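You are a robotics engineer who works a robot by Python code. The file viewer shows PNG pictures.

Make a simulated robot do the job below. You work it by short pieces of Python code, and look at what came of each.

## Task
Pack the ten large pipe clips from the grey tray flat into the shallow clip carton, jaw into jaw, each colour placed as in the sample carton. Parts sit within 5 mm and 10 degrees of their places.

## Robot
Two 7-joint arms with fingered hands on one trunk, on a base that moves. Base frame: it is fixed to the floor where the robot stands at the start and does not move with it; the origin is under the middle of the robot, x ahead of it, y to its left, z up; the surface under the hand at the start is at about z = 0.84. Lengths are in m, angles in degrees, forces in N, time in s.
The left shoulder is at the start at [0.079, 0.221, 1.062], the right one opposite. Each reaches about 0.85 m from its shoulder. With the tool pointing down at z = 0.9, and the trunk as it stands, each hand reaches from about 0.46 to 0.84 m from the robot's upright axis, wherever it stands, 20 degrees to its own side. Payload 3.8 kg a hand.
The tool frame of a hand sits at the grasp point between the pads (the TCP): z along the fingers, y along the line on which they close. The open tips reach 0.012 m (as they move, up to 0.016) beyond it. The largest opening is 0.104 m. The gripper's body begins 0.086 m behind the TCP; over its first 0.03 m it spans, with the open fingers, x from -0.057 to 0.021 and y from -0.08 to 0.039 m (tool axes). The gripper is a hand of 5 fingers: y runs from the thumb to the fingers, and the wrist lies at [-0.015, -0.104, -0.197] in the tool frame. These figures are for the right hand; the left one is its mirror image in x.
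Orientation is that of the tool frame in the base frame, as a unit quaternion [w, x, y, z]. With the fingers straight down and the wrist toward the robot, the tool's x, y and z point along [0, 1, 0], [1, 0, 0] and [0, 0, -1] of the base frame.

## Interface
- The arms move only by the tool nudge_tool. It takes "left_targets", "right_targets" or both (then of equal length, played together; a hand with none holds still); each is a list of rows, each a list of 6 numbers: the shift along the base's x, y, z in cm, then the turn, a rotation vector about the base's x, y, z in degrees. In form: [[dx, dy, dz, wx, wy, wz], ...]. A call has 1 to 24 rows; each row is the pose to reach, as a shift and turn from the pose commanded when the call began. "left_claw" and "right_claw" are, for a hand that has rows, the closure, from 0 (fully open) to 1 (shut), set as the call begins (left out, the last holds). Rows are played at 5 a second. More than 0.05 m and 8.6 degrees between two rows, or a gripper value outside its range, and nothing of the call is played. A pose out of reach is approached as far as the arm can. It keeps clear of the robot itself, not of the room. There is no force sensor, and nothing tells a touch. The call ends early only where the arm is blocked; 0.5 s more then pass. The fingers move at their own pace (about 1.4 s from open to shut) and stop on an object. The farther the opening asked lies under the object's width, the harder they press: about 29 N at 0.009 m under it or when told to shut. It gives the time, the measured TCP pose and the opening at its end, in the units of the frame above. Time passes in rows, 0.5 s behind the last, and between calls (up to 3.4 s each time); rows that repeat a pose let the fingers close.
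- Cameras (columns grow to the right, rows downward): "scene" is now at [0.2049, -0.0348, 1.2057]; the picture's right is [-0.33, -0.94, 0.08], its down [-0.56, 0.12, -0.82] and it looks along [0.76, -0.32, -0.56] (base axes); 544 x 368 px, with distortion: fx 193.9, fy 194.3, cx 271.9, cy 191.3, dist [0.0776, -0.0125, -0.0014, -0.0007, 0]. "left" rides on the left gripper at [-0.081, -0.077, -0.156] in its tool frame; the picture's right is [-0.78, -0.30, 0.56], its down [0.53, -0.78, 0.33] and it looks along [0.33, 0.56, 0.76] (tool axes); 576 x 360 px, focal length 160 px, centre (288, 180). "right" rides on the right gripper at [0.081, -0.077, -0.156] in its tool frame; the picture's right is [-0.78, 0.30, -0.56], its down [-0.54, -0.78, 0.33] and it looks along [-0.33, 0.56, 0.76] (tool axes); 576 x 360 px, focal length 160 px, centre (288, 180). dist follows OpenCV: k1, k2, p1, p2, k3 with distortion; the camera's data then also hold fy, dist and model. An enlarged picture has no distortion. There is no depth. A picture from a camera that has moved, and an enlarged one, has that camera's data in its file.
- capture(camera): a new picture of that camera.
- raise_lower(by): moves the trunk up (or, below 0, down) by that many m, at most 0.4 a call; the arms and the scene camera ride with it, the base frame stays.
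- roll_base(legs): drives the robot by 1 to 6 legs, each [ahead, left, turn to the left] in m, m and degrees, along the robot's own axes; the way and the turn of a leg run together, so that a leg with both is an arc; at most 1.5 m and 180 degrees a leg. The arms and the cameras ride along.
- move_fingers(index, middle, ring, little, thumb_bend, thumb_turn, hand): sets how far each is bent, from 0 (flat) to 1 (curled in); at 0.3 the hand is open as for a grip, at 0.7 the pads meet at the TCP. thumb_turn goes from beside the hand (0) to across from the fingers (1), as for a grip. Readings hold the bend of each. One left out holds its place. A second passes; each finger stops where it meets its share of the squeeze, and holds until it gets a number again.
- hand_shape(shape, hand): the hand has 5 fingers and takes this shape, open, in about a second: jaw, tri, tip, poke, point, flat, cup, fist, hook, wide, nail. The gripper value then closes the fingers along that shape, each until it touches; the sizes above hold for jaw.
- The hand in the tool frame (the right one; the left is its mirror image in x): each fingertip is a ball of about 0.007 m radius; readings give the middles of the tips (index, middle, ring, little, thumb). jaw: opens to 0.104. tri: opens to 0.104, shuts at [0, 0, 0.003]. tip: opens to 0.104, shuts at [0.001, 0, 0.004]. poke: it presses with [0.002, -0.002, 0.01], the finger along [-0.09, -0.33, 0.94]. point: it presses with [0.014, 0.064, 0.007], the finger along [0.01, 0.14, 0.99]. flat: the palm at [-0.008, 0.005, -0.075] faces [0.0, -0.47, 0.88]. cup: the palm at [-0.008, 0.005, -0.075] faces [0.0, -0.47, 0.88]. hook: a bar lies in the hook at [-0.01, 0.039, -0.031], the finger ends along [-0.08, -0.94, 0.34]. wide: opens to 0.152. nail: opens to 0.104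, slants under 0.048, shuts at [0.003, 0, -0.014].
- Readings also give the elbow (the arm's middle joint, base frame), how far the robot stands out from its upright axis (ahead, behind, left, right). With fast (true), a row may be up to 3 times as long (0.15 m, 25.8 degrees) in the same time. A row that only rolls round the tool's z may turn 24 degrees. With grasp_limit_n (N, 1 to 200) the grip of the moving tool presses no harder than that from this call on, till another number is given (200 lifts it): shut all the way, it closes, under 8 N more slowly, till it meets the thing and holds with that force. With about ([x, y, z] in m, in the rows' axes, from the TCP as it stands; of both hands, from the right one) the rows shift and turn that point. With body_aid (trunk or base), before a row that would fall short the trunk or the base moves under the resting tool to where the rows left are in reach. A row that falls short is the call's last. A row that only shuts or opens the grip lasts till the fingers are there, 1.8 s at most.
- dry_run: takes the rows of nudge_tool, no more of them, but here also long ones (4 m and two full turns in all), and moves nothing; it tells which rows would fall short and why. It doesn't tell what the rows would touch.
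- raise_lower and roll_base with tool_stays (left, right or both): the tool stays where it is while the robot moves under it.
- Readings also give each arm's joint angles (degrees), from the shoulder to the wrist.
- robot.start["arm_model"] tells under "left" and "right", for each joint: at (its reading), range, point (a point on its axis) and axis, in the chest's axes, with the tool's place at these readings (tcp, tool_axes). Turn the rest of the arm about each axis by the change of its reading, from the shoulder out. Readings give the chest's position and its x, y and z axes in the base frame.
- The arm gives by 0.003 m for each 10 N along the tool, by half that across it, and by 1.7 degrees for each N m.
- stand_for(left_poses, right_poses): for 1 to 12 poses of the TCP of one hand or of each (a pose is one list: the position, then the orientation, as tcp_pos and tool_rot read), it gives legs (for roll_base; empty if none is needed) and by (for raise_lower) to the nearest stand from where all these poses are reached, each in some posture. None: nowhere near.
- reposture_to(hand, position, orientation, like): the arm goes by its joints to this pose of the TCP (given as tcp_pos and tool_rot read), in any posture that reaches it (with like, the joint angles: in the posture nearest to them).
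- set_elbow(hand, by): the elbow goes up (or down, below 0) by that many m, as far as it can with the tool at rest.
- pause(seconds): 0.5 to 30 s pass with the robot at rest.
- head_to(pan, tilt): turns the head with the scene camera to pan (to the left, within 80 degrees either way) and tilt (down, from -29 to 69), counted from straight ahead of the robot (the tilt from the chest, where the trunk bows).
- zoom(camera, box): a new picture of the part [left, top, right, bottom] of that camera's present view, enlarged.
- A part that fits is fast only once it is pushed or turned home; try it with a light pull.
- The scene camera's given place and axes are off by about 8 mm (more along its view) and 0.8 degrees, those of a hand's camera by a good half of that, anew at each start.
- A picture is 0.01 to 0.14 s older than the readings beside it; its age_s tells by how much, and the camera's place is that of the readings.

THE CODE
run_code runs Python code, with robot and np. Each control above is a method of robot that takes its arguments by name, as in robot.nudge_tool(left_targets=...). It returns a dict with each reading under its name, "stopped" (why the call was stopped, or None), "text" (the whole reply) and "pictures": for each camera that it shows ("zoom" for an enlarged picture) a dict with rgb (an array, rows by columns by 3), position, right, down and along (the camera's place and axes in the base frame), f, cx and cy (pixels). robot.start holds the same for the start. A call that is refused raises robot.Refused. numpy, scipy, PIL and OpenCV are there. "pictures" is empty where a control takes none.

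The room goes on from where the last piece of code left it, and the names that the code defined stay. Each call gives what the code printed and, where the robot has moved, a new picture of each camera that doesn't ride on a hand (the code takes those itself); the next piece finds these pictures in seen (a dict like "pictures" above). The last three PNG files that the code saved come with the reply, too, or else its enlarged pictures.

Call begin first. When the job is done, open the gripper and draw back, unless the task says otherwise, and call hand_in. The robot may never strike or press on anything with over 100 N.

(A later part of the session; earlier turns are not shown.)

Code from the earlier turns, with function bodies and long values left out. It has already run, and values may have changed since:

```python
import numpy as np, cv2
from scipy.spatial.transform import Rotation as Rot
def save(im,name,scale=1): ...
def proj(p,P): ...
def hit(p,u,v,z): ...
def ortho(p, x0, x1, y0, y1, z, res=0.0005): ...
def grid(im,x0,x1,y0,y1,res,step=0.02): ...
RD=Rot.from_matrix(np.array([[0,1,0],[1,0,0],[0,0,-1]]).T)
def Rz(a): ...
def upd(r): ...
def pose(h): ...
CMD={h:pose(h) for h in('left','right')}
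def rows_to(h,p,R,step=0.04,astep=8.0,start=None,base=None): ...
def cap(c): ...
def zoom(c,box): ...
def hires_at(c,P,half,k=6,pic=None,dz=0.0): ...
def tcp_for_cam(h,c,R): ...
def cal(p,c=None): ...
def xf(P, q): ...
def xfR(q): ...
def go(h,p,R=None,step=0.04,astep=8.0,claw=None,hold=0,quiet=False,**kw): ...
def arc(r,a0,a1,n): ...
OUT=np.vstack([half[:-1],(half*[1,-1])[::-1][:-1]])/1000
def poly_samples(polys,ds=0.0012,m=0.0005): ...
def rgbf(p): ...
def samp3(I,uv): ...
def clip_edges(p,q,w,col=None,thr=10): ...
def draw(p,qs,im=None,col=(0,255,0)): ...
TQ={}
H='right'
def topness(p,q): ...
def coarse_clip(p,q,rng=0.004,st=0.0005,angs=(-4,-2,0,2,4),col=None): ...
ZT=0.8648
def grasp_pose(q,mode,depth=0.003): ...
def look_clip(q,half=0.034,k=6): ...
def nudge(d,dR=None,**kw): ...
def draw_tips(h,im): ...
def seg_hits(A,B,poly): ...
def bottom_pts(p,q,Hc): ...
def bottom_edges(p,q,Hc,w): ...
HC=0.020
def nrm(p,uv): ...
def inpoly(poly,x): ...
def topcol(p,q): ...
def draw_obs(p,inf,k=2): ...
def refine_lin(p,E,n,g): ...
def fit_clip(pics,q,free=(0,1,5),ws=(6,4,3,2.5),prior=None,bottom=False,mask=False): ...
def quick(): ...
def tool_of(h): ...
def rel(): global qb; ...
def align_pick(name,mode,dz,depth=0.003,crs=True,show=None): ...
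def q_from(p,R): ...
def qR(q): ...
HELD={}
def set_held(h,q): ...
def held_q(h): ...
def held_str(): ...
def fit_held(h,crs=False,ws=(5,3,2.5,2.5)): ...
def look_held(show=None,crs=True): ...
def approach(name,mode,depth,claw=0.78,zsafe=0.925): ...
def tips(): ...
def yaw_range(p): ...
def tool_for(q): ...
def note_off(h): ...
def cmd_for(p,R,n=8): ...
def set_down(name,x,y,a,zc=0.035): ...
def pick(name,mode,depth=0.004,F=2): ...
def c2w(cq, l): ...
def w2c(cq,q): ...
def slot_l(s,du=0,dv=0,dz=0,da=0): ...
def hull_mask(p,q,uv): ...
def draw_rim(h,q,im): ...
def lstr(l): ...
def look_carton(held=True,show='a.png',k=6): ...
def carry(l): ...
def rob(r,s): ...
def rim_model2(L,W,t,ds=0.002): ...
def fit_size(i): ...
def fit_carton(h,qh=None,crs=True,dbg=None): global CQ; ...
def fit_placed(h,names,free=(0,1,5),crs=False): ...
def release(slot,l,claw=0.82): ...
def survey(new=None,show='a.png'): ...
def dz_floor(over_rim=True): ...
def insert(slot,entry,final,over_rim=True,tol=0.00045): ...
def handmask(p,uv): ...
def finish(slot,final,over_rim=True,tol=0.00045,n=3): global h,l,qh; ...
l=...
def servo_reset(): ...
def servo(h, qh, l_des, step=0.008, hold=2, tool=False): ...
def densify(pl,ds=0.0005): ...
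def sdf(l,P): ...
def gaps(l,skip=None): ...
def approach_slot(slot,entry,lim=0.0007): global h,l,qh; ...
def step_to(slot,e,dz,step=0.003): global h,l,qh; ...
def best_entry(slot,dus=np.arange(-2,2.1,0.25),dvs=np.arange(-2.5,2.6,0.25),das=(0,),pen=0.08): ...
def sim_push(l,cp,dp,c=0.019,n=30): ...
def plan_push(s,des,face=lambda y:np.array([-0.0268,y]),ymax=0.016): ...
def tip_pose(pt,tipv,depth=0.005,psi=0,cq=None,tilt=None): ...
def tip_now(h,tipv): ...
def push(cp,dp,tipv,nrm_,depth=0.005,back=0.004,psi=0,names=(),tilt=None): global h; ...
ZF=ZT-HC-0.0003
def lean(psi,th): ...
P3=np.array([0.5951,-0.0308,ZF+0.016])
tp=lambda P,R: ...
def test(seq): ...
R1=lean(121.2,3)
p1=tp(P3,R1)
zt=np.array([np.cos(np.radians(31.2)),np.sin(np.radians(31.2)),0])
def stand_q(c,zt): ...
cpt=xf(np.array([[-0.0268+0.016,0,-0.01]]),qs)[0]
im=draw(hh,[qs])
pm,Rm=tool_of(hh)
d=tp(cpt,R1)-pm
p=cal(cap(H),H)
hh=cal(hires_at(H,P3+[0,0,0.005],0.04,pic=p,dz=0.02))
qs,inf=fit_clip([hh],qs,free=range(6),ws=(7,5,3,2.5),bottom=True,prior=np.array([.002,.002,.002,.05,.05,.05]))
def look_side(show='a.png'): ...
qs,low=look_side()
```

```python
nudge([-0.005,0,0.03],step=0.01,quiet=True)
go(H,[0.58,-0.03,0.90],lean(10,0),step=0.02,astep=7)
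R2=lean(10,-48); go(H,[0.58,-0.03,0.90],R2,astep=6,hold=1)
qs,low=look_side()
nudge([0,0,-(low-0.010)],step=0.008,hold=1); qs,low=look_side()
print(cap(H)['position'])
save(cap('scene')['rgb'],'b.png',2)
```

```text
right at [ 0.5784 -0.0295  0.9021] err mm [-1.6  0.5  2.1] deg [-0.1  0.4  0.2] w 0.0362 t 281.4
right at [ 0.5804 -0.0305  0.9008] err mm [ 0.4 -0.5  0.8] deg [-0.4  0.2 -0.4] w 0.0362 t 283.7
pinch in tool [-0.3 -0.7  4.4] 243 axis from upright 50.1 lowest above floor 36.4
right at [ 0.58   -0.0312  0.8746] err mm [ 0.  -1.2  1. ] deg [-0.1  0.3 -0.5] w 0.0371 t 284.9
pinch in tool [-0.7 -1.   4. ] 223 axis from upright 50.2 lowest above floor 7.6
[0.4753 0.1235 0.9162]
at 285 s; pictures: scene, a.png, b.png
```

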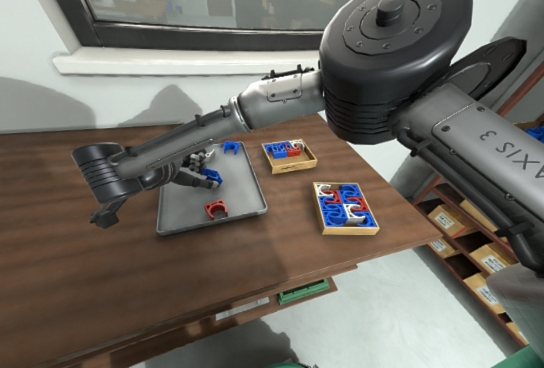

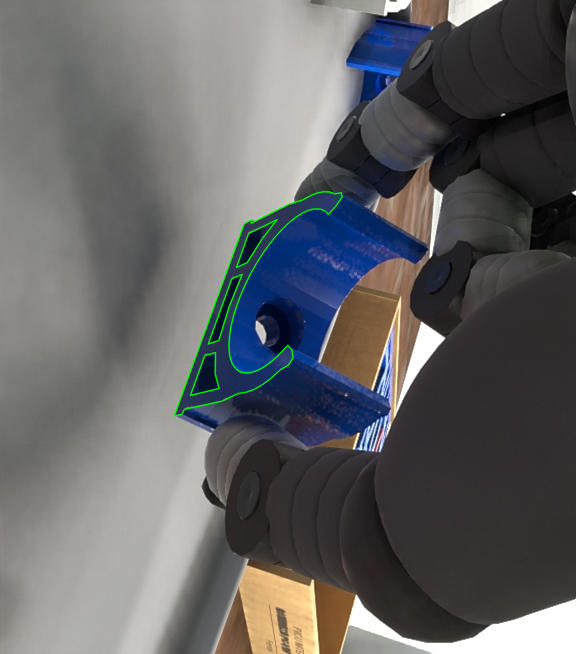

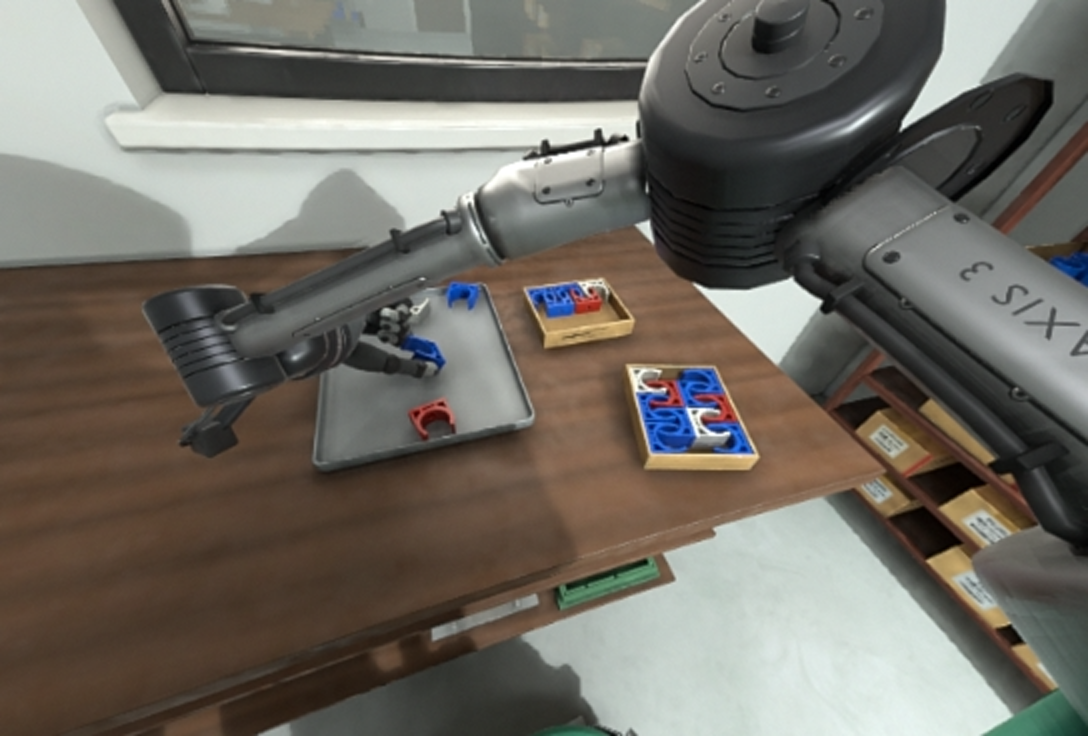

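```python
go(H,CMD[H][0]+[0,0,-0.004],lean(10,-53),hold=1,step=0.004); qs,low=look_side()
nudge([0,0,-(low-0.0005)],step=0.003,hold=1); qs,low=look_side()
nudge([0,0,0],claw=0.45,hold=5); 
nudge([0,0.01,0.045],step=0.01,quiet=True)
R=Rz(20)*RD
go('right',tcp_for_cam('right',[0.53,-0.02,1.12],R),R,hold=2,claw=0.78)
p=cal(cap('right'),H)
ht2=cal(hires_at('right',[0.58,-0.02,0.862],0.06,k=6,pic=p)); ht2['nomask']=True
o=ortho(ht2,0.52,0.64,-0.08,0.04,ZT,0.0002); save(grid(o,0.52,0.64,-0.08,0.04,0.0002,0.01),'b.png')
```

```text
right at [ 0.5794 -0.0315  0.8704] err mm [-0.6 -1.5  0.8] deg [ 0.1  0.4 -0.4] w 0.0362 t 285.9
pinch in tool [-0.5 -0.9  4.3] 219 axis from upright 54.8 lowest above floor 4.7
right at [ 0.5782 -0.0317  0.8679] err mm [-1.8 -1.7  2.6] deg [ 0.   0.2 -0.4] w 0.0361 t 286.9
pinch in tool [-0.4 -0.9  4.2] 209 axis from upright 54.9 lowest above floor 1.6
right at [ 0.5785 -0.0317  0.8674] err mm [-1.5 -1.7  2.1] deg [ 0.   0.2 -0.4] w 0.0617 t 289.1
right at [ 0.6302 -0.0707  0.9652] err mm [ 0.1 -0.9  1.2] deg [-0.   0.2 -0. ] w 0.0208 t 292.8
at 293 s; pictures: scene, a.png, b.png
```

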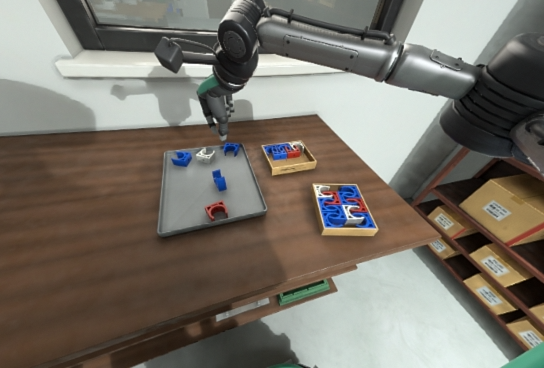

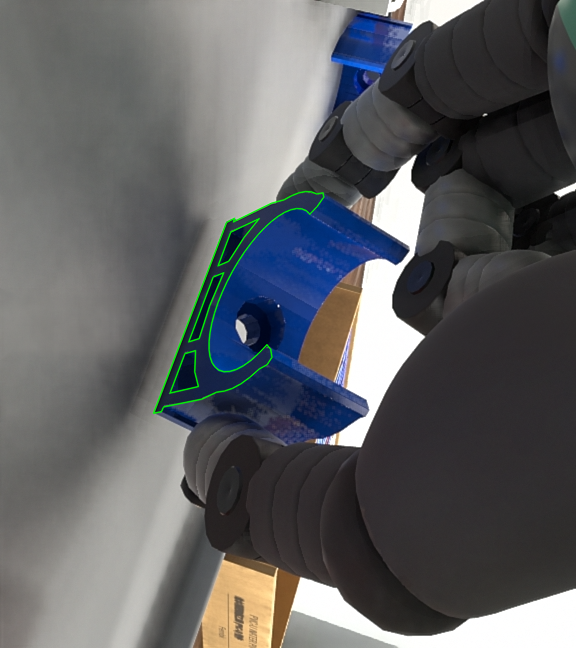

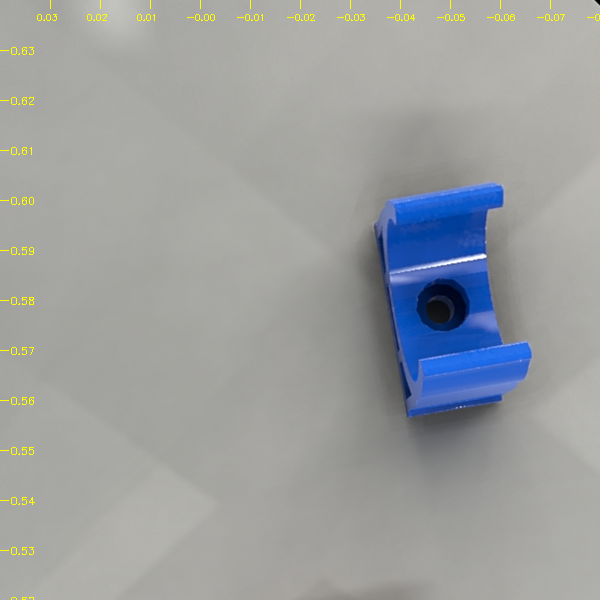

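```python
zt=np.array([np.cos(np.radians(100)),np.sin(np.radians(100)),0])
best=None
for dx in(-0.003,0,0.003):
  for dy in(-0.002,0.001):
    q_,inf=fit_clip([ht2],stand_q([0.5775+dx,-0.0485+dy],zt),free=range(6),ws=(7,5,3,2.5),bottom=True,prior=np.array([.002,.002,.001,.05,.05,.05]))
    if best is None or inf['n']>best[0]: best=(inf['n'],q_)
qs=best[1]; print(best[0],xfR(qs).round(3)); save(draw(ht2,[qs]),'b.png')
P3=xf(np.array([[-0.0108,0,-0.01]]),qs)[0]; print(P3); P3[2]=ZF+0.016
psi=np.degrees(np.arctan2(xfR(qs)[1,2],xfR(qs)[0,2]))-90
R1=lean(psi,25); p1=tp(P3,R1); print(psi,test([(p1+[0,0,0.07],R1),(p1,R1)]))
go(H,*cmd_for(p1+[0,0,0.07],R1),claw=0.45,hold=2)
go(H,*cmd_for(p1+[0,0,0.010],R1),step=0.012,hold=1); print(tips())
p=cal(cap(H),H); hh=cal(hires_at(H,P3+[0,0,0.005],0.045,pic=p,dz=0.02)); hh['nomask']=True
qs,inf=fit_clip([hh],qs,free=range(6),ws=(8,5,3,2.5),bottom=True,prior=np.array([.002,.002,.002,.02,.02,.02])); print(inf['n'],inf['med'])
cpt=xf(np.array([[-0.0108,0,-0.01]]),qs)[0]; print(cpt,P3,tool_of(hh)[0])
save(draw_tips(hh,draw(hh,[qs])),'a.png')
```

```text
176 [[-0.039  0.984 -0.171]
 [ 0.104  0.175  0.979]
 [ 0.994  0.021 -0.109]]
[ 0.57937394 -0.0490669   0.85253669]
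9.92585334325311 every row is in reach
right at [ 0.5789 -0.0509  0.9335] err mm [-1.2 -1.9  0.5] deg [0.1 0.4 0.3] w 0.0575 t 294.0
right at [ 0.5789 -0.0501  0.8744] err mm [-1.2 -1.1  1.4] deg [0.1 0.3 0.4] w 0.0576 t 295.6
w 0.0576 idx [ 0.1 35.8  3.9] mid [ -9.3  -4.2 -47.2] th [  0.5 -36.9   2.7]
233 0.15
[ 0.5803381  -0.05036363  0.85501472] [ 0.57937394 -0.0490669   0.8605    ] [ 0.57937619 -0.05067655  0.87394464]
at 296 s; pictures: scene, b.png, a.png
```

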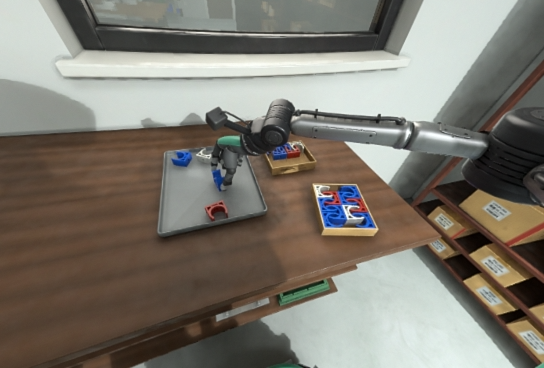

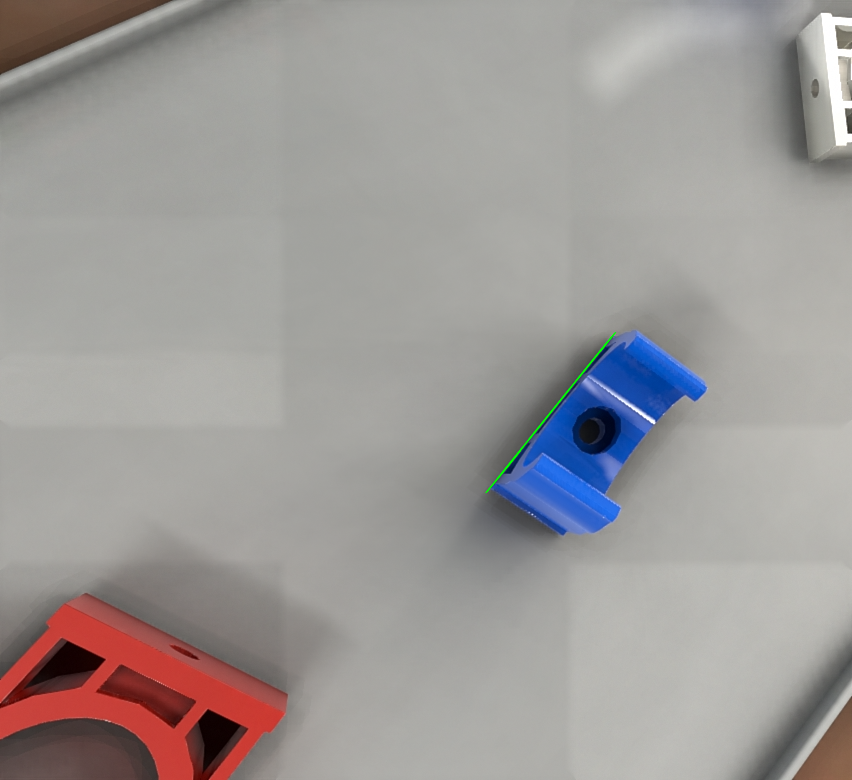

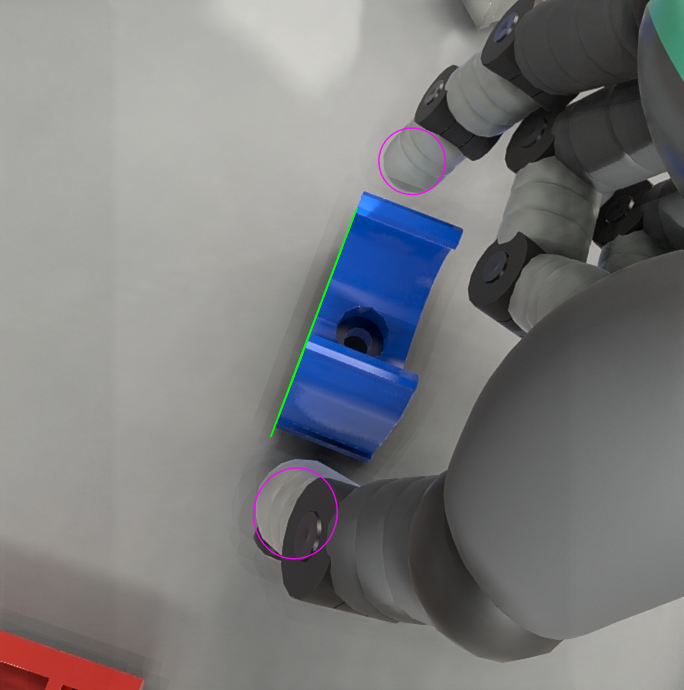

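```python
zl=ZF+0.0397
A=np.array([hit(ht2,u,v,zl) for u,v in[(637,332),(706,387),(540,456),(618,513)]]); B=np.array([hit(hh,u,v,zl) for u,v in[(363,196),(461,232),(307,341),(417,380)]])
print(A.round(4),A.mean(0),B.round(4),B.mean(0))
wd=(B[0]+B[1]-B[2]-B[3])/2; psi=np.degrees(np.arctan2(wd[1],wd[0])); print(psi,np.linalg.norm(wd),np.linalg.norm(B[0]-B[1]))
zt=np.array([np.cos(np.radians(psi+90)),np.sin(np.radians(psi+90)),0]); c=B.mean(0)
save(draw(hh,[stand_q(c,zt),stand_q(c,-zt)]),'a.png',1.5)
```

```text
[[ 0.5951 -0.0365  0.8842]
 [ 0.5979 -0.0566  0.8842]
 [ 0.5651 -0.0418  0.8842]
 [ 0.568  -0.062   0.8842]] [ 0.58152637 -0.04922728  0.8842    ] [[ 0.5941 -0.0382  0.8842]
 [ 0.5977 -0.0575  0.8842]
 [ 0.5646 -0.043   0.8842]
 [ 0.5685 -0.0625  0.8842]] [ 0.58122843 -0.05028918  0.8842    ]
9.521024842159115 0.02974104402630814 0.0196399467303559
at 296 s; pictures: a.png
```

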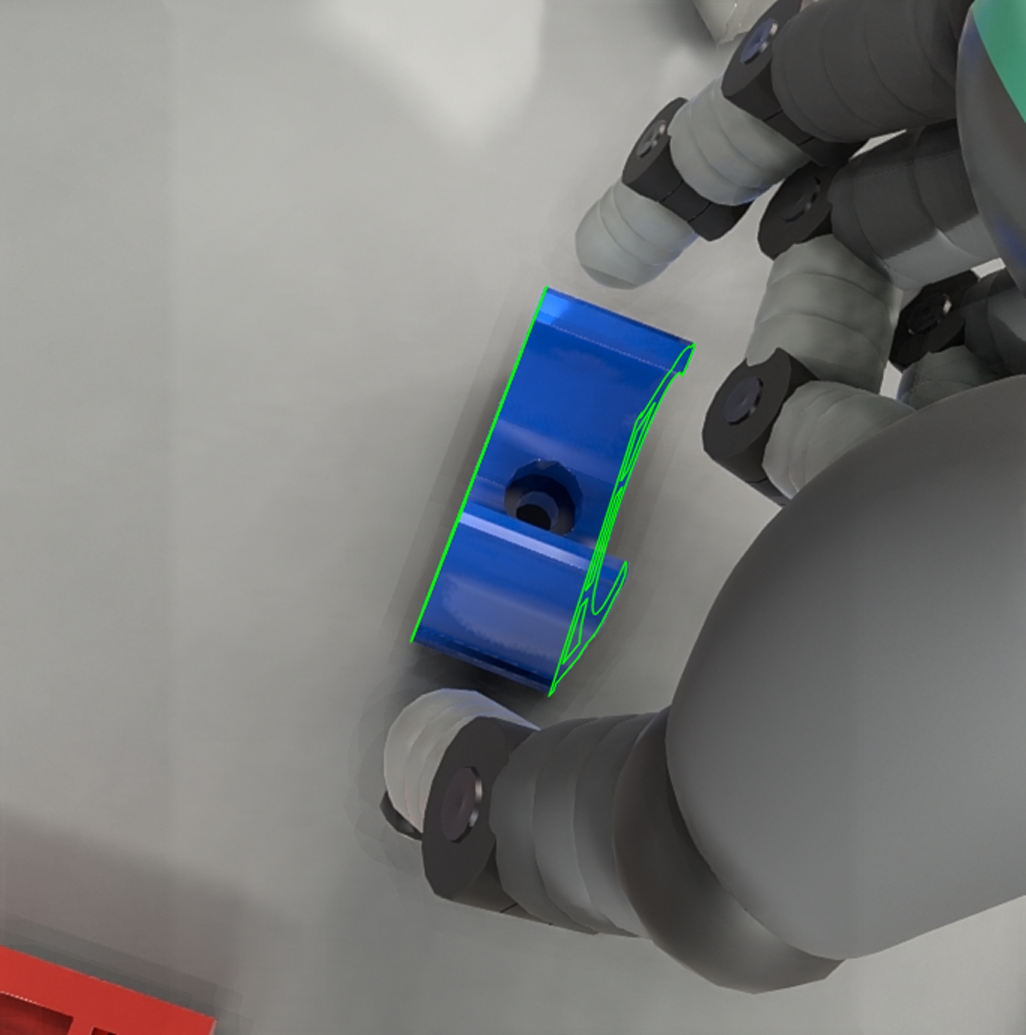

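```python
qs=stand_q(c,zt); cpt=np.array([c[0],c[1],ZF+0.0145])
pm,Rm=tool_of(hh); R1=lean(psi,25); nudge(tp(cpt,R1)-pm,R1*Rm.inv(),step=0.005,hold=1)
HELD['R']=R1.inv()*qR(qs); HELD['p']=R1.inv().apply(qs[:3]-tp(cpt,R1))
nudge([0,0,0],claw=1,hold=8,grasp_limit_n=3); print(tips())
nudge([0,0,0.03],step=0.006); print(tips())
def look_side2(show='a.png'):
    p=cal(cap(H),H); hh=cal(hires_at(H,tool_of(p)[0]+[0,0,0.005],0.04,pic=p,dz=0.02)); q=held_q(hh)
    V=np.vstack([xf(np.c_[OUT,np.full(len(OUT),z)],q) for z in(0,-HC)])
    q2=q_from(q[:3]-xfR(q)[:,2]*HC,qR(q)); print('axis from upright',np.degrees(np.arccos(xfR(q)[2,0])).round(1),'lowest',((V[:,2].min()-ZF)*1000).round(1)); save(draw(hh,[q,q2]),show)
    return q,V[:,2].min()-ZF
go(H,[0.58,-0.035,0.895],lean(10,-53),astep=6,hold=1)
qs,low=look_side2(); nudge([0,0,-(low-0.005)],step=0.007,hold=1); qs,low=look_side2()
```

```text
right at [ 0.5821 -0.0501  0.8616] err mm [-0.1  0.   0.3] deg [0.1 0.3 0. ] w 0.0576 t 296.5
right at [ 0.5821 -0.05    0.8618] err mm [-0.1  0.1  0.5] deg [-0.1  0.5  0.2] w 0.0372 t 299.3
w 0.0372 idx [-0.6 24.5  4. ] mid [-10.   -3.2 -51.9] th [ -0.1 -28.3   2.6]
right at [ 0.5833 -0.0505  0.8925] err mm [ 1.1 -0.4  1.2] deg [-0.1  0.5  0.2] w 0.0373 t 301.0
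w 0.0373 idx [-0.6 24.5  4. ] mid [-10.   -3.2 -51.9] th [ -0.1 -28.3   2.6]
right at [ 0.5805 -0.0368  0.8949] err mm [ 0.5 -1.8 -0.1] deg [ 0.1  0.2 -0.7] w 0.0388 t 304.1
axis from upright 77.9 lowest 35.7
right at [ 0.5807 -0.0352  0.8661] err mm [ 0.7 -0.2  1.8] deg [ 0.1  0.1 -0.6] w 0.0388 t 305.4
axis from upright 77.9 lowest 4.8
at 305 s; pictures: scene, a.png
```

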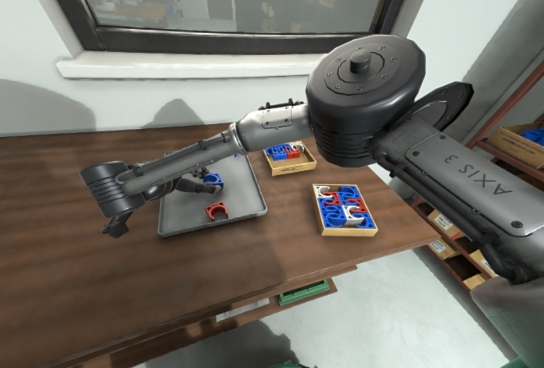

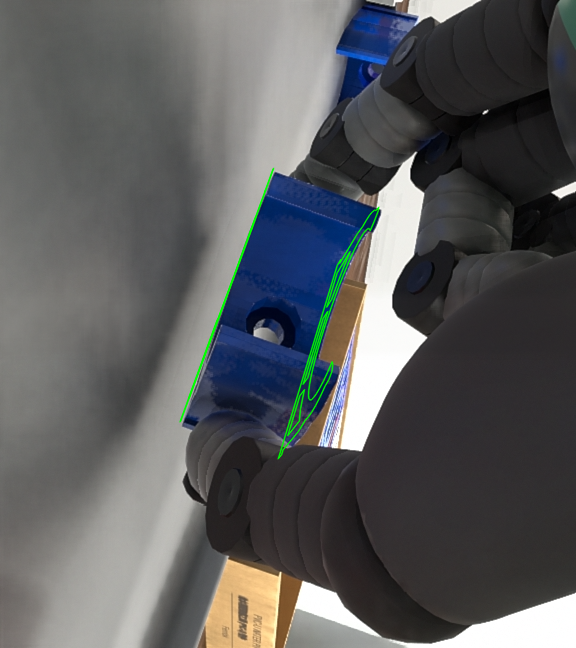

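```python
nudge([0,0,-0.0042],step=0.003,hold=1); print(cap(H)['position'])
nudge([0,0,0],claw=0.45,hold=5)
nudge([0,0.01,0.045],step=0.01,quiet=True)
R=Rz(20)*RD
go('right',tcp_for_cam('right',[0.53,-0.02,1.12],R),R,hold=2,claw=0.78)
p=cal(cap('right'),H)
ht2=cal(hires_at('right',[0.58,-0.025,0.862],0.055,k=6,pic=p)); ht2['nomask']=True
q=np.array([0.579,-0.024,ZT,0,0,np.radians(100)]); q,s=coarse_clip(ht2,q,rng=0.008,st=0.001,angs=range(-10,11,2),col=np.array([40,115,250.]))
q,inf=fit_clip([ht2],q,free=(0,1,2,5),ws=(5,3,2.5),bottom=True); print(q,inf['n']); TQ['b3']=q
save(draw(ht2,[q]),'a.png')
```

```text
right at [ 0.5787 -0.0362  0.8612] err mm [-1.3 -1.2  1.1] deg [ 0.2  0.3 -0.4] w 0.0388 t 306.0
[0.4753 0.1233 0.8886]
right at [ 0.5788 -0.036   0.8616] err mm [-1.2 -1.   1.5] deg [ 0.2  0.3 -0.4] w 0.0571 t 308.4
right at [ 0.6307 -0.0702  0.9659] err mm [ 0.6 -0.4  1.9] deg [-0.2  0.5 -0. ] w 0.0246 t 311.8
[ 0.57714196 -0.02251219  0.8628661   0.          0.          1.72174792] 221
at 312 s; pictures: scene, a.png
```

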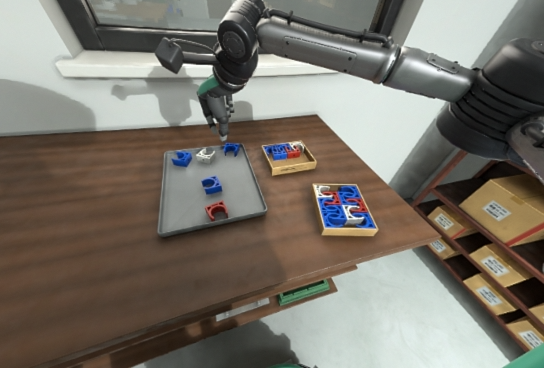

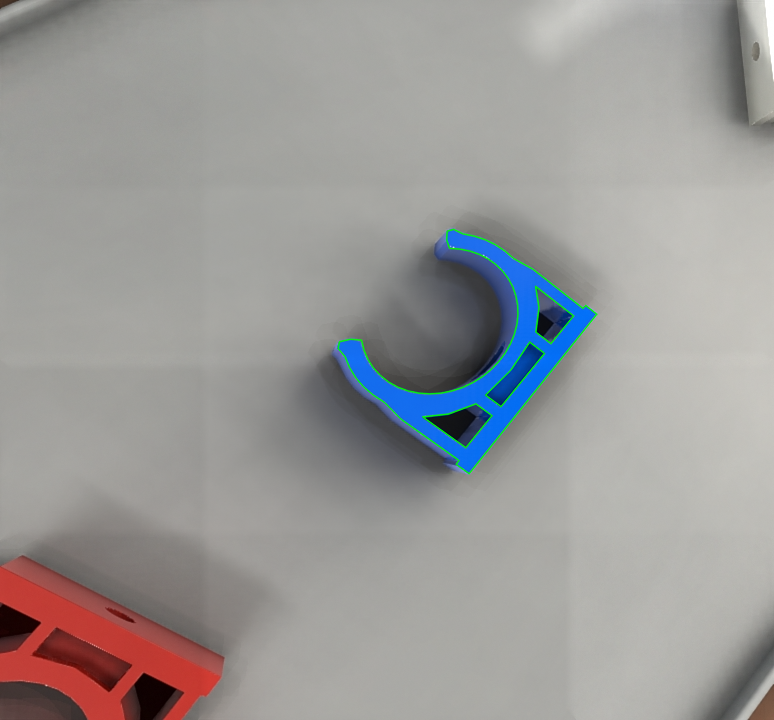

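```python
ZT=0.8641
ok=pick('b3','index')
if ok:
    e=(0.001,0.0012); approach_slot('P0',e)
    ok=step_to('P0',e,0.0175) and step_to('P0',(-0.0001,0.0003),dz_floor(True)+0.0003); print(ok,tips())
```

```text
b3 n 226 0.24 q [ 0.5759 -0.0223  0.8635] 98.7 d mm [ 0.4  1.5 -0.5] dR [0.2 0.3 0.1]
b3 n 224 0.28 q [ 0.5761 -0.0228  0.8628] 98.8 d mm [-0.7  0.9 -0.3] dR [ 0.1 -0.3  0.1]
b3 n 226 0.26 q [ 0.5774 -0.023   0.8632] 98.8 d mm [-0.2 -0.4  0. ] dR [ 0.1 -0.3  0.1]
  before: pinch top in tool mm [ 0.3 -0.9 -0.5]  yaw 89.9 tilt x 0.3 y -0.1
w 0.0061 idx [0.4 9.6 5.1] mid [ -8.2  -4.2 -50.2] th [ -0.4 -12.9   2.9]
  held: pinch top in tool mm [ 0.4 -0.7 -0.2]  yaw 88.7 tilt x 0.1 y 0.2 n 201 0.19
  held: pinch top in tool mm [ 0.3 -0.5  0.1]  yaw 87.3 tilt x 0.3 y 1.9 n 202 0.16
  held: pinch top in tool mm [ 0.3 -0.5  0. ]  yaw 87.3 tilt x 0.2 y 1.9 n 205 0.15
  held: pinch top in tool mm [ 0.5 -0.6  0. ]  yaw 88.4 tilt x 0.0 y 2.0 n 194 0.16
w 0.0061 idx [0.4 9.6 5.1] mid [ -8.8  -3.2 -50. ] th [ -0.4 -12.9   2.9]
  held: pinch top in tool mm [ 0.5 -0.6 -0. ]  yaw 88.4 tilt x 0.2 y 2.2 n 181 0.21
  carton [ 0.6409 -0.2667  0.8644] [-1.000e-02  1.000e-02 -9.207e+01] {'n': 191, 'med': 0.1}
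  clip in carton: u -42.79 v -25.48 dz 28.38 tilt -0.4 -0.2 yaw 89.69
planned gaps {'wall': 2.0}
  move mm [-0.6 -0.5 -4.7] [ 0.1 -0.4  0.3] off [-0.9 -0.8 -0.7  0.1  0.6 -0.2]
  held: pinch top in tool mm [ 0.5 -0.5  0.1]  yaw 88.4 tilt x 0.2 y 2.1 n 185 0.25
  carton [ 0.6404 -0.2674  0.8653] [-4.00e-02 -0.00e+00 -9.22e+01] {'n': 189, 'med': 0.1}
  clip in carton: u -41.48 v -26.28 dz 22.99 tilt 0.2 -0.4 yaw 90.19
  gaps {'wall': 1.8}
  move mm [0.1 0.6 0.6] [ 0.3  0.1 -0.1] off [-1.2 -1.7 -1.4 -0.2  0.5 -0. ]
  held: pinch top in tool mm [ 0.5 -0.6 -0. ]  yaw 88.5 tilt x 0.2 y 2.2 n 188 0.21
  carton [ 0.6415 -0.2687  0.8659] [-3.000e-02 -1.000e-02 -9.212e+01] {'n': 189, 'med': 0.1}
  clip in carton: u -42.63 v -25.77 dz 24.28 tilt 0.2 0.2 yaw 90.13
  gaps {'wall': 1.8}
  move mm [-0.1 -0.1 -6.5] [-0.1  0.  -0. ] off [-0.7 -1.2 -0.8  0.   0.3  0.1]
  held: pinch top in tool mm [ 0.6 -0.6 -0.1]  yaw 88.5 tilt x 0.1 y 2.2 n 182 0.23
  carton [ 0.6409 -0.2672  0.8655] [-4.00e-02  1.00e-02 -9.21e+01] {'n': 180, 'med': 0.1}
  clip in carton: u -42.47 v -24.89 dz 18.33 tilt 0.3 0.3 yaw 90.13
  gaps {'wall': 1.9}
  move mm [-1.3  1.1 -4.4] [-0.1  0.2 -0.1] off [ 0.3 -1.4 -0.4  0.1  0.2  0.1]
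  held: pinch top in tool mm [ 0.6 -0.6 -0.1]  yaw 88.5 tilt x 0.2 y 2.6 n 153 0.27
  carton [ 0.6396 -0.2669  0.8667] [-4.000e-02 -2.000e-02 -9.213e+01] {'n': 155, 'med': 0.07}
  clip in carton: u -42.83 v -25.77 dz 11.78 tilt -0.8 -0.2 yaw 90.12
  gaps {'wall': 1.7}
True w 0.0061 idx [0.4 9.6 5.1] mid [ -8.8  -3.2 -50. ] th [ -0.4 -12.9   2.9]
at 331 s; pictures: scene, a.png
```

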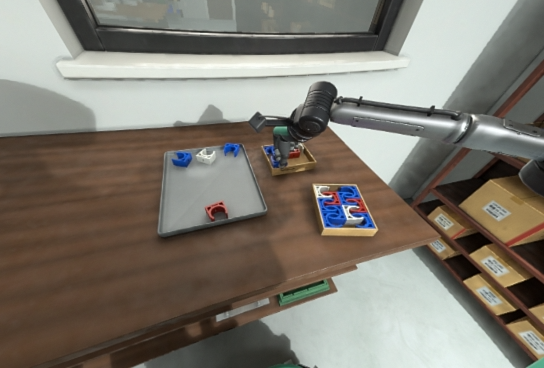

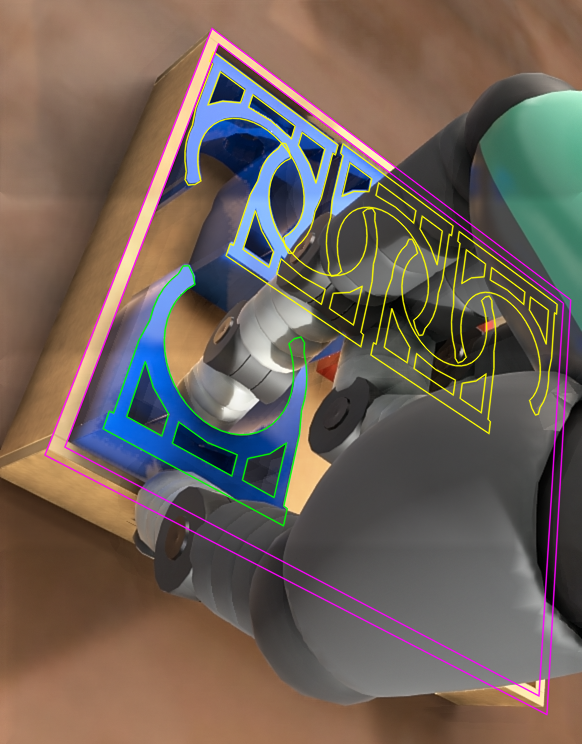

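```python
release('P0',l,claw=0.8); hs=survey('P0',show='b.png')
ok=pick('r2','thumb')
if ok: set_down('r2',0.54,-0.02,105)
```

```text
w 0.0217 idx [-0.6 16.5  4. ] mid [ -8.1  -4.1 -48.2] th [  0.1 -19.5   3. ]
  carton [ 0.6409 -0.2674  0.8664] [-1.000e-02 -7.000e-02 -9.206e+01] {'n': 488, 'med': 0.07}
  P0 du -0.08 dv 0.21 dz 0.00 tilt -0.0 -0.0 da 0.06 177 0.38
  P0 du -0.18 dv 0.09 dz -0.57 tilt 0.8 0.7 da -0.04 181 0.26
  F0 du -0.73 dv -0.62 dz 0.00 tilt 0.0 -0.0 da -0.12 203 0.27
  F2 du 0.66 dv 0.75 dz 0.00 tilt 0.0 0.0 da 0.25 209 0.15
  F1 du -0.55 dv 0.94 dz 0.00 tilt -0.0 -0.0 da 0.16 203 0.29
  f1 du 0.31 dv 1.27 dz -0.00 tilt -0.0 0.0 da -0.63 207 0.26
  f0 du -1.57 dv 2.23 dz -0.00 tilt -0.0 0.0 da -0.94 200 0.28
  P0 du -0.08 dv 0.21 dz -0.00 tilt -0.0 -0.0 da 0.06 177 0.37
r2 n 188 0.31 q [ 0.48   -0.0322  0.8636] -167.7 d mm [ 0.3  1.3 -0.9] dR [ 0.2 -0.5  0.1]
r2 n 186 0.31 q [ 0.4798 -0.0324  0.8644] -167.7 d mm [0.1 0.5 0.1] dR [-0.1 -0.   0.1]
  before: pinch top in tool mm [ 0.4 -0.3 -0.6]  yaw -90.1 tilt x 0.1 y 0.0
w 0.0084 idx [ 1.2 10.   3.4] mid [ -8.1  -4.4 -50.5] th [  0.3 -11.8   2.9]
  held: pinch top in tool mm [ 0.4  0.2 -1.5]  yaw -90.9 tilt x -0.1 y 2.2 n 168 0.28
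  held: pinch top in tool mm [ 0.2  0.4 -1.1]  yaw -90.9 tilt x 0.1 y 1.8 n 180 0.25
  held: pinch top in tool mm [ 0.3  0.4 -1.2]  yaw -90.9 tilt x 0.0 y 1.8 n 179 0.24
  held: pinch top in tool mm [ 0.2  0.4 -1.1]  yaw -90.9 tilt x 0.1 y 1.7 n 183 0.25
w 0.0084 idx [ 1.2 10.   3.4] mid [ -8.1  -4.4 -50.5] th [  0.3 -11.8   2.9]
  held: pinch top in tool mm [ 0.2  0.4 -1. ]  yaw -91.0 tilt x 0.1 y 2.1 n 190 0.24
  held: pinch top in tool mm [ 0.3  0.3 -1.1]  yaw -91.0 tilt x 0.1 y 2.0 n 182 0.22
z above 4.3
  held: pinch top in tool mm [ 0.3  0.3 -1.2]  yaw -91.0 tilt x 0.1 y 2.0 n 179 0.24
z above 1.2
w 0.0201 idx [ 0.  18.   5.7] mid [ -8.   -3.6 -47.5] th [  0.4 -19.3   2.8]
r2 now [ 0.5389 -0.0196  0.8635] 105.5 187 shift mm [-1.1  1.3] 0.3
at 354 s; pictures: scene, b.png, a.png
```

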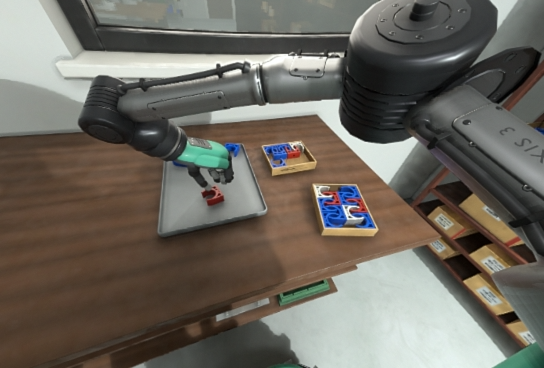

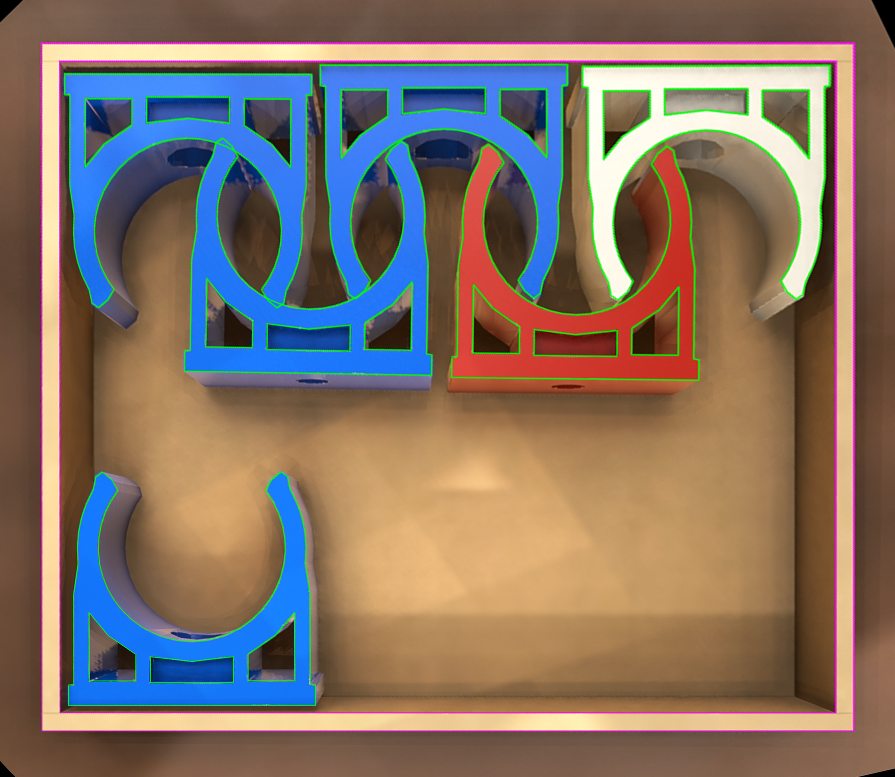

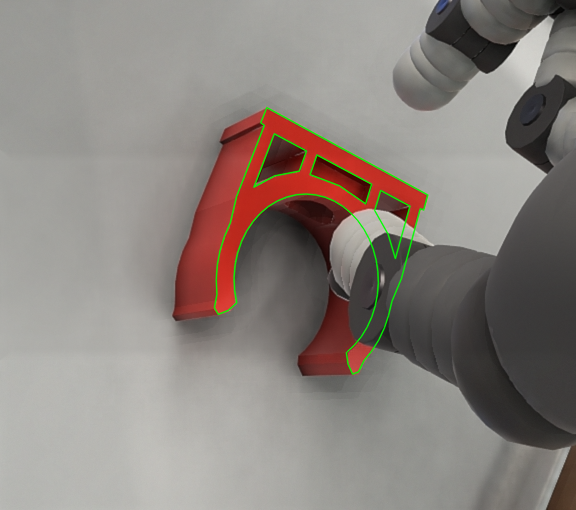

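```python
nudge([0,0,0.925-CMD[H][0][2]],step=0.02,quiet=True)
go(H,[0.60,-0.03,0.93],Rz(20)*RD,quiet=True)
for k,m in(('b1','index'),('w1','index'),('b2','thumb')):
    gp,gR,a=grasp_pose(TQ[k],m,0.004); print(k,gp.round(3),round(a),test([(gp+[0,0,0.06],gR),(gp,gR),(gp+[0,0,0.05],gR)]))
```

```text
b1 [0.701 0.023 0.864] 66 every row is in reach
w1 [ 0.694 -0.025  0.864] -38 every row is in reach
b2 [ 0.731 -0.113  0.864] -25 every row is in reach
at 358 s; pictures: scene
```

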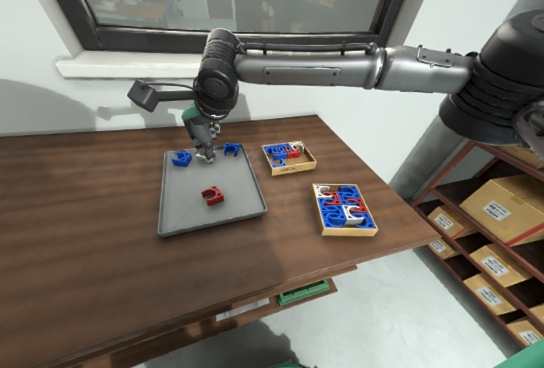

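```python
_go=go
def go(*a,**k):
    r=_go(*a,**k)
    if r.get('bad'): raise RuntimeError('move fell short')
    return r
ok=pick('b1','index')
if ok:
    e=(-0.001,0.0012); approach_slot('P2',e)
    ok=step_to('P2',e,0.0175) and step_to('P2',(0.0001,0.0001),dz_floor(True)+0.0003); print(ok,tips())
```

```text
b1 n 222 0.2 q [0.7104 0.0421 0.8629] 65.7 d mm [ 0.2  2.2 -0.9] dR [ 0.5 -0.1  0. ]
b1 n 210 0.27 q [0.7098 0.0417 0.8643] 65.8 d mm [ 0.3 -0.8  0.2] dR [ 0.  -0.   0.1]
b1 n 218 0.24 q [0.7099 0.0416 0.864 ] 65.8 d mm [-0.5  0.5 -0.5] dR [-0.  0.  0.]
  before: pinch top in tool mm [ 0.6 -0.3  0. ]  yaw 90.0 tilt x -0.0 y 0.0
w 0.0084 idx [1.5 9.5 4. ] mid [ -8.8  -3.1 -50. ] th [ -0.5 -13.5   2.5]
  held: pinch top in tool mm [ 0.6 -1.4 -0.4]  yaw 89.1 tilt x -0.8 y -0.1 n 190 0.19
  held: pinch top in tool mm [ 0.6 -1.4 -0.3]  yaw 89.1 tilt x -0.7 y -0.2 n 187 0.22
  held: pinch top in tool mm [ 0.7 -1.5 -0.5]  yaw 89.1 tilt x -0.6 y -0.1 n 190 0.18
  held: pinch top in tool mm [ 0.7 -1.5 -0.5]  yaw 89.1 tilt x -0.8 y -0.0 n 201 0.21
w 0.0084 idx [1.5 9.5 4. ] mid [ -8.8  -3.1 -50. ] th [ -0.5 -13.5   2.5]
  held: pinch top in tool mm [ 0.4 -1.3 -0.6]  yaw 88.8 tilt x -0.8 y 0.6 n 177 0.18
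  carton [ 0.6408 -0.2664  0.8646] [ 2.000e-02 -3.000e-02 -9.205e+01] {'n': 375, 'med': 0.09}
  clip in carton: u 43.41 v -27.40 dz 29.40 tilt -0.7 -0.2 yaw 90.52
planned gaps {'wall': 2.0}
  move mm [ 1.4  1.1 -5.8] [ 0.2 -0.7 -0.5] off [-1.3 -1.  -0.7  0.1  0.4  0.1]
  held: pinch top in tool mm [ 0.4 -1.3 -0.6]  yaw 88.7 tilt x -0.8 y 0.5 n 179 0.19
  carton [ 0.6405 -0.2651  0.8656] [-6.000e-02 -1.000e-02 -9.206e+01] {'n': 364, 'med': 0.09}
  clip in carton: u 42.12 v -25.53 dz 24.33 tilt -0.1 0.0 yaw 89.98
  gaps {'wall': 2.3}
  move mm [-0.3 -0.1 -6.6] [-0.  -0.1  0. ] off [-0.7 -0.7 -0.1  0.1  0.5  0.1]
  held: pinch top in tool mm [ 0.4 -1.3 -0.7]  yaw 88.8 tilt x -0.8 y 0.7 n 188 0.21
  carton [ 0.6413 -0.2663  0.8648] [-1.000e-02  7.000e-02 -9.212e+01] {'n': 353, 'med': 0.1}
  clip in carton: u 41.75 v -25.42 dz 18.13 tilt -0.3 0.2 yaw 89.98
  gaps {'wall': 2.5}
  move mm [-1.4 -1.4 -3.9] [-0.1 -0.2  0. ] off [-0.3 -0.2  0.4  0.3  0.6  0.1]
  held: pinch top in tool mm [ 0.4 -1.3 -0.6]  yaw 88.8 tilt x -0.9 y 0.7 n 171 0.21
  carton [ 0.6405 -0.2671  0.8655] [-6.000e-02  6.000e-02 -9.211e+01] {'n': 353, 'med': 0.09}
  clip in carton: u 43.29 v -26.89 dz 13.41 tilt 0.2 0.0 yaw 89.95
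  gaps {'wall': 1.1}
True w 0.0084 idx [1.5 9.5 4. ] mid [ -8.8  -3.1 -50. ] th [ -0.5 -13.5   2.5]
at 377 s; pictures: scene, a.png
```

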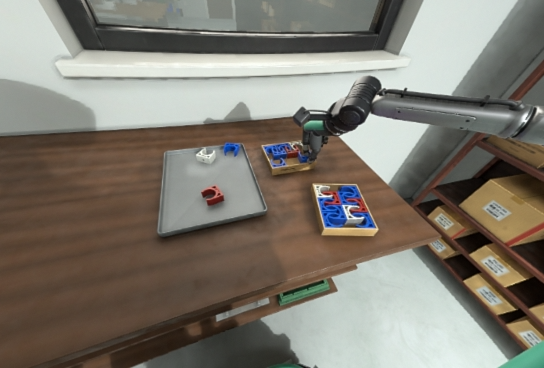

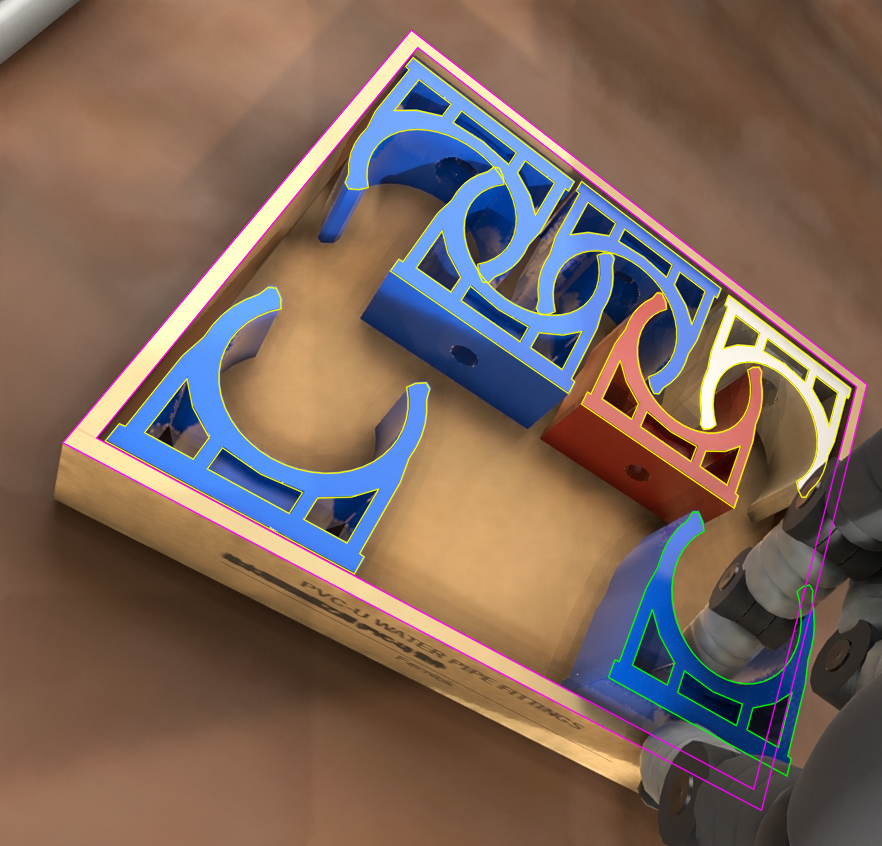

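```python
release('P2',l,claw=0.8); hs=survey('P2'); best_entry('P1')
```

```text
w 0.0187 idx [ 0.  17.1  4.4] mid [ -8.8  -3.1 -47.4] th [ -0.2 -17.3   3.8]
  carton [ 0.6406 -0.2665  0.8653] [-1.000e-02 -1.000e-02 -9.207e+01] {'n': 488, 'med': 0.05}
  P2 du -0.89 dv 0.29 dz 0.00 tilt -0.0 0.0 da 0.18 205 0.29
  P2 du -0.72 dv 0.16 dz -0.84 tilt 0.5 -1.0 da 0.30 206 0.25
  F0 du -0.72 dv -0.61 dz -0.00 tilt -0.0 0.0 da -0.13 203 0.28
  F2 du 0.67 dv 0.75 dz -0.00 tilt -0.0 -0.0 da 0.26 209 0.13
  F1 du -0.55 dv 0.94 dz -0.00 tilt 0.0 0.0 da 0.16 203 0.28
  f1 du 0.30 dv 1.27 dz 0.00 tilt -0.0 0.0 da -0.61 206 0.27
  f0 du -1.56 dv 2.23 dz -0.00 tilt -0.0 0.0 da -0.96 201 0.25
  P0 du -0.08 dv 0.21 dz 0.00 tilt 0.0 -0.0 da 0.07 177 0.42
  P2 du -0.89 dv 0.29 dz 0.00 tilt -0.0 0.0 da 0.18 205 0.29
best [ 9.084e-01 -5.000e-04  2.000e-04  0.000e+00] {'wall': 1.0, 'P0': 1.0, 'P2': 1.1}
at 381 s; pictures: scene, a.png
```

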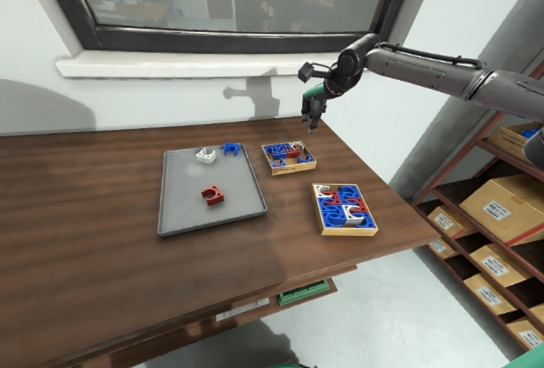

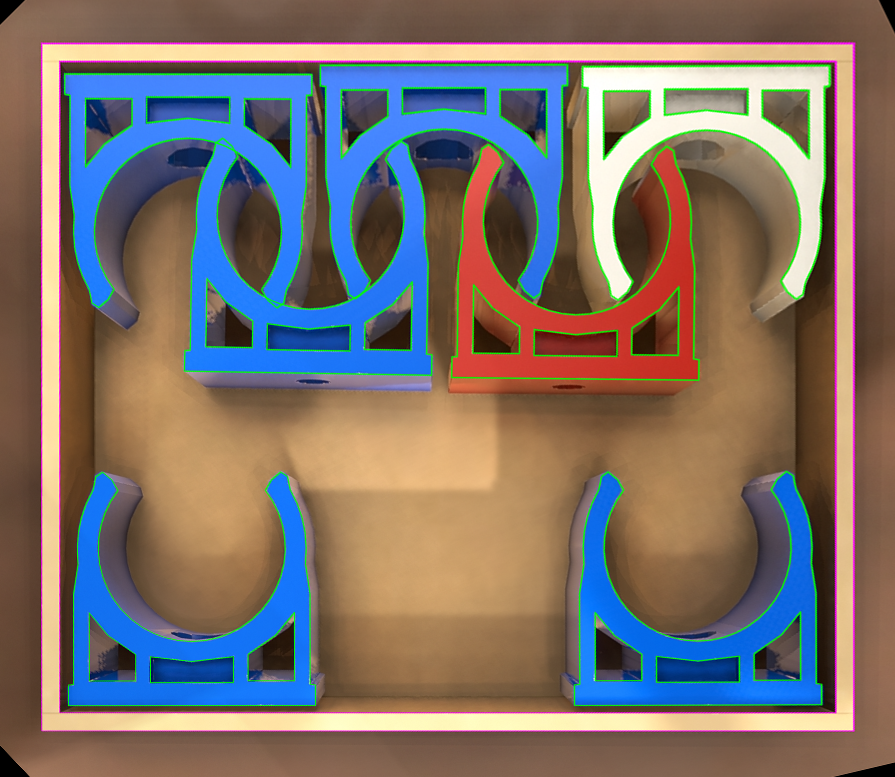

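```python
nudge([0,0,0],quiet=True,grasp_limit_n=200)
upd(robot.hand_shape(shape='poke',hand=H)); r=upd(robot.pause(seconds=1.5)); print(r['right_fingertips'])
p=cal(cap(H),H); hh=cal(hires_at(H,tool_of(p)[0],0.03,pic=p)); save(draw_tips(hh,hh['rgb'].copy()),'a.png')
s=cap('scene'); uv=proj(s,pose('right')[0]); save(zoom('scene',[uv[0]-60,uv[1]-50,uv[0]+60,uv[1]+31])['rgb'],'c.png',1.5)
```

```text
[[0.003, 0.0008, 0.0028], [-0.0088, -0.0045, -0.0466], [-0.0253, -0.0072, -0.0542], [-0.0382, -0.0083, -0.0626], [0.0055, -0.0034, -0.0407]]
at 384 s; pictures: scene, a.png, c.png
```

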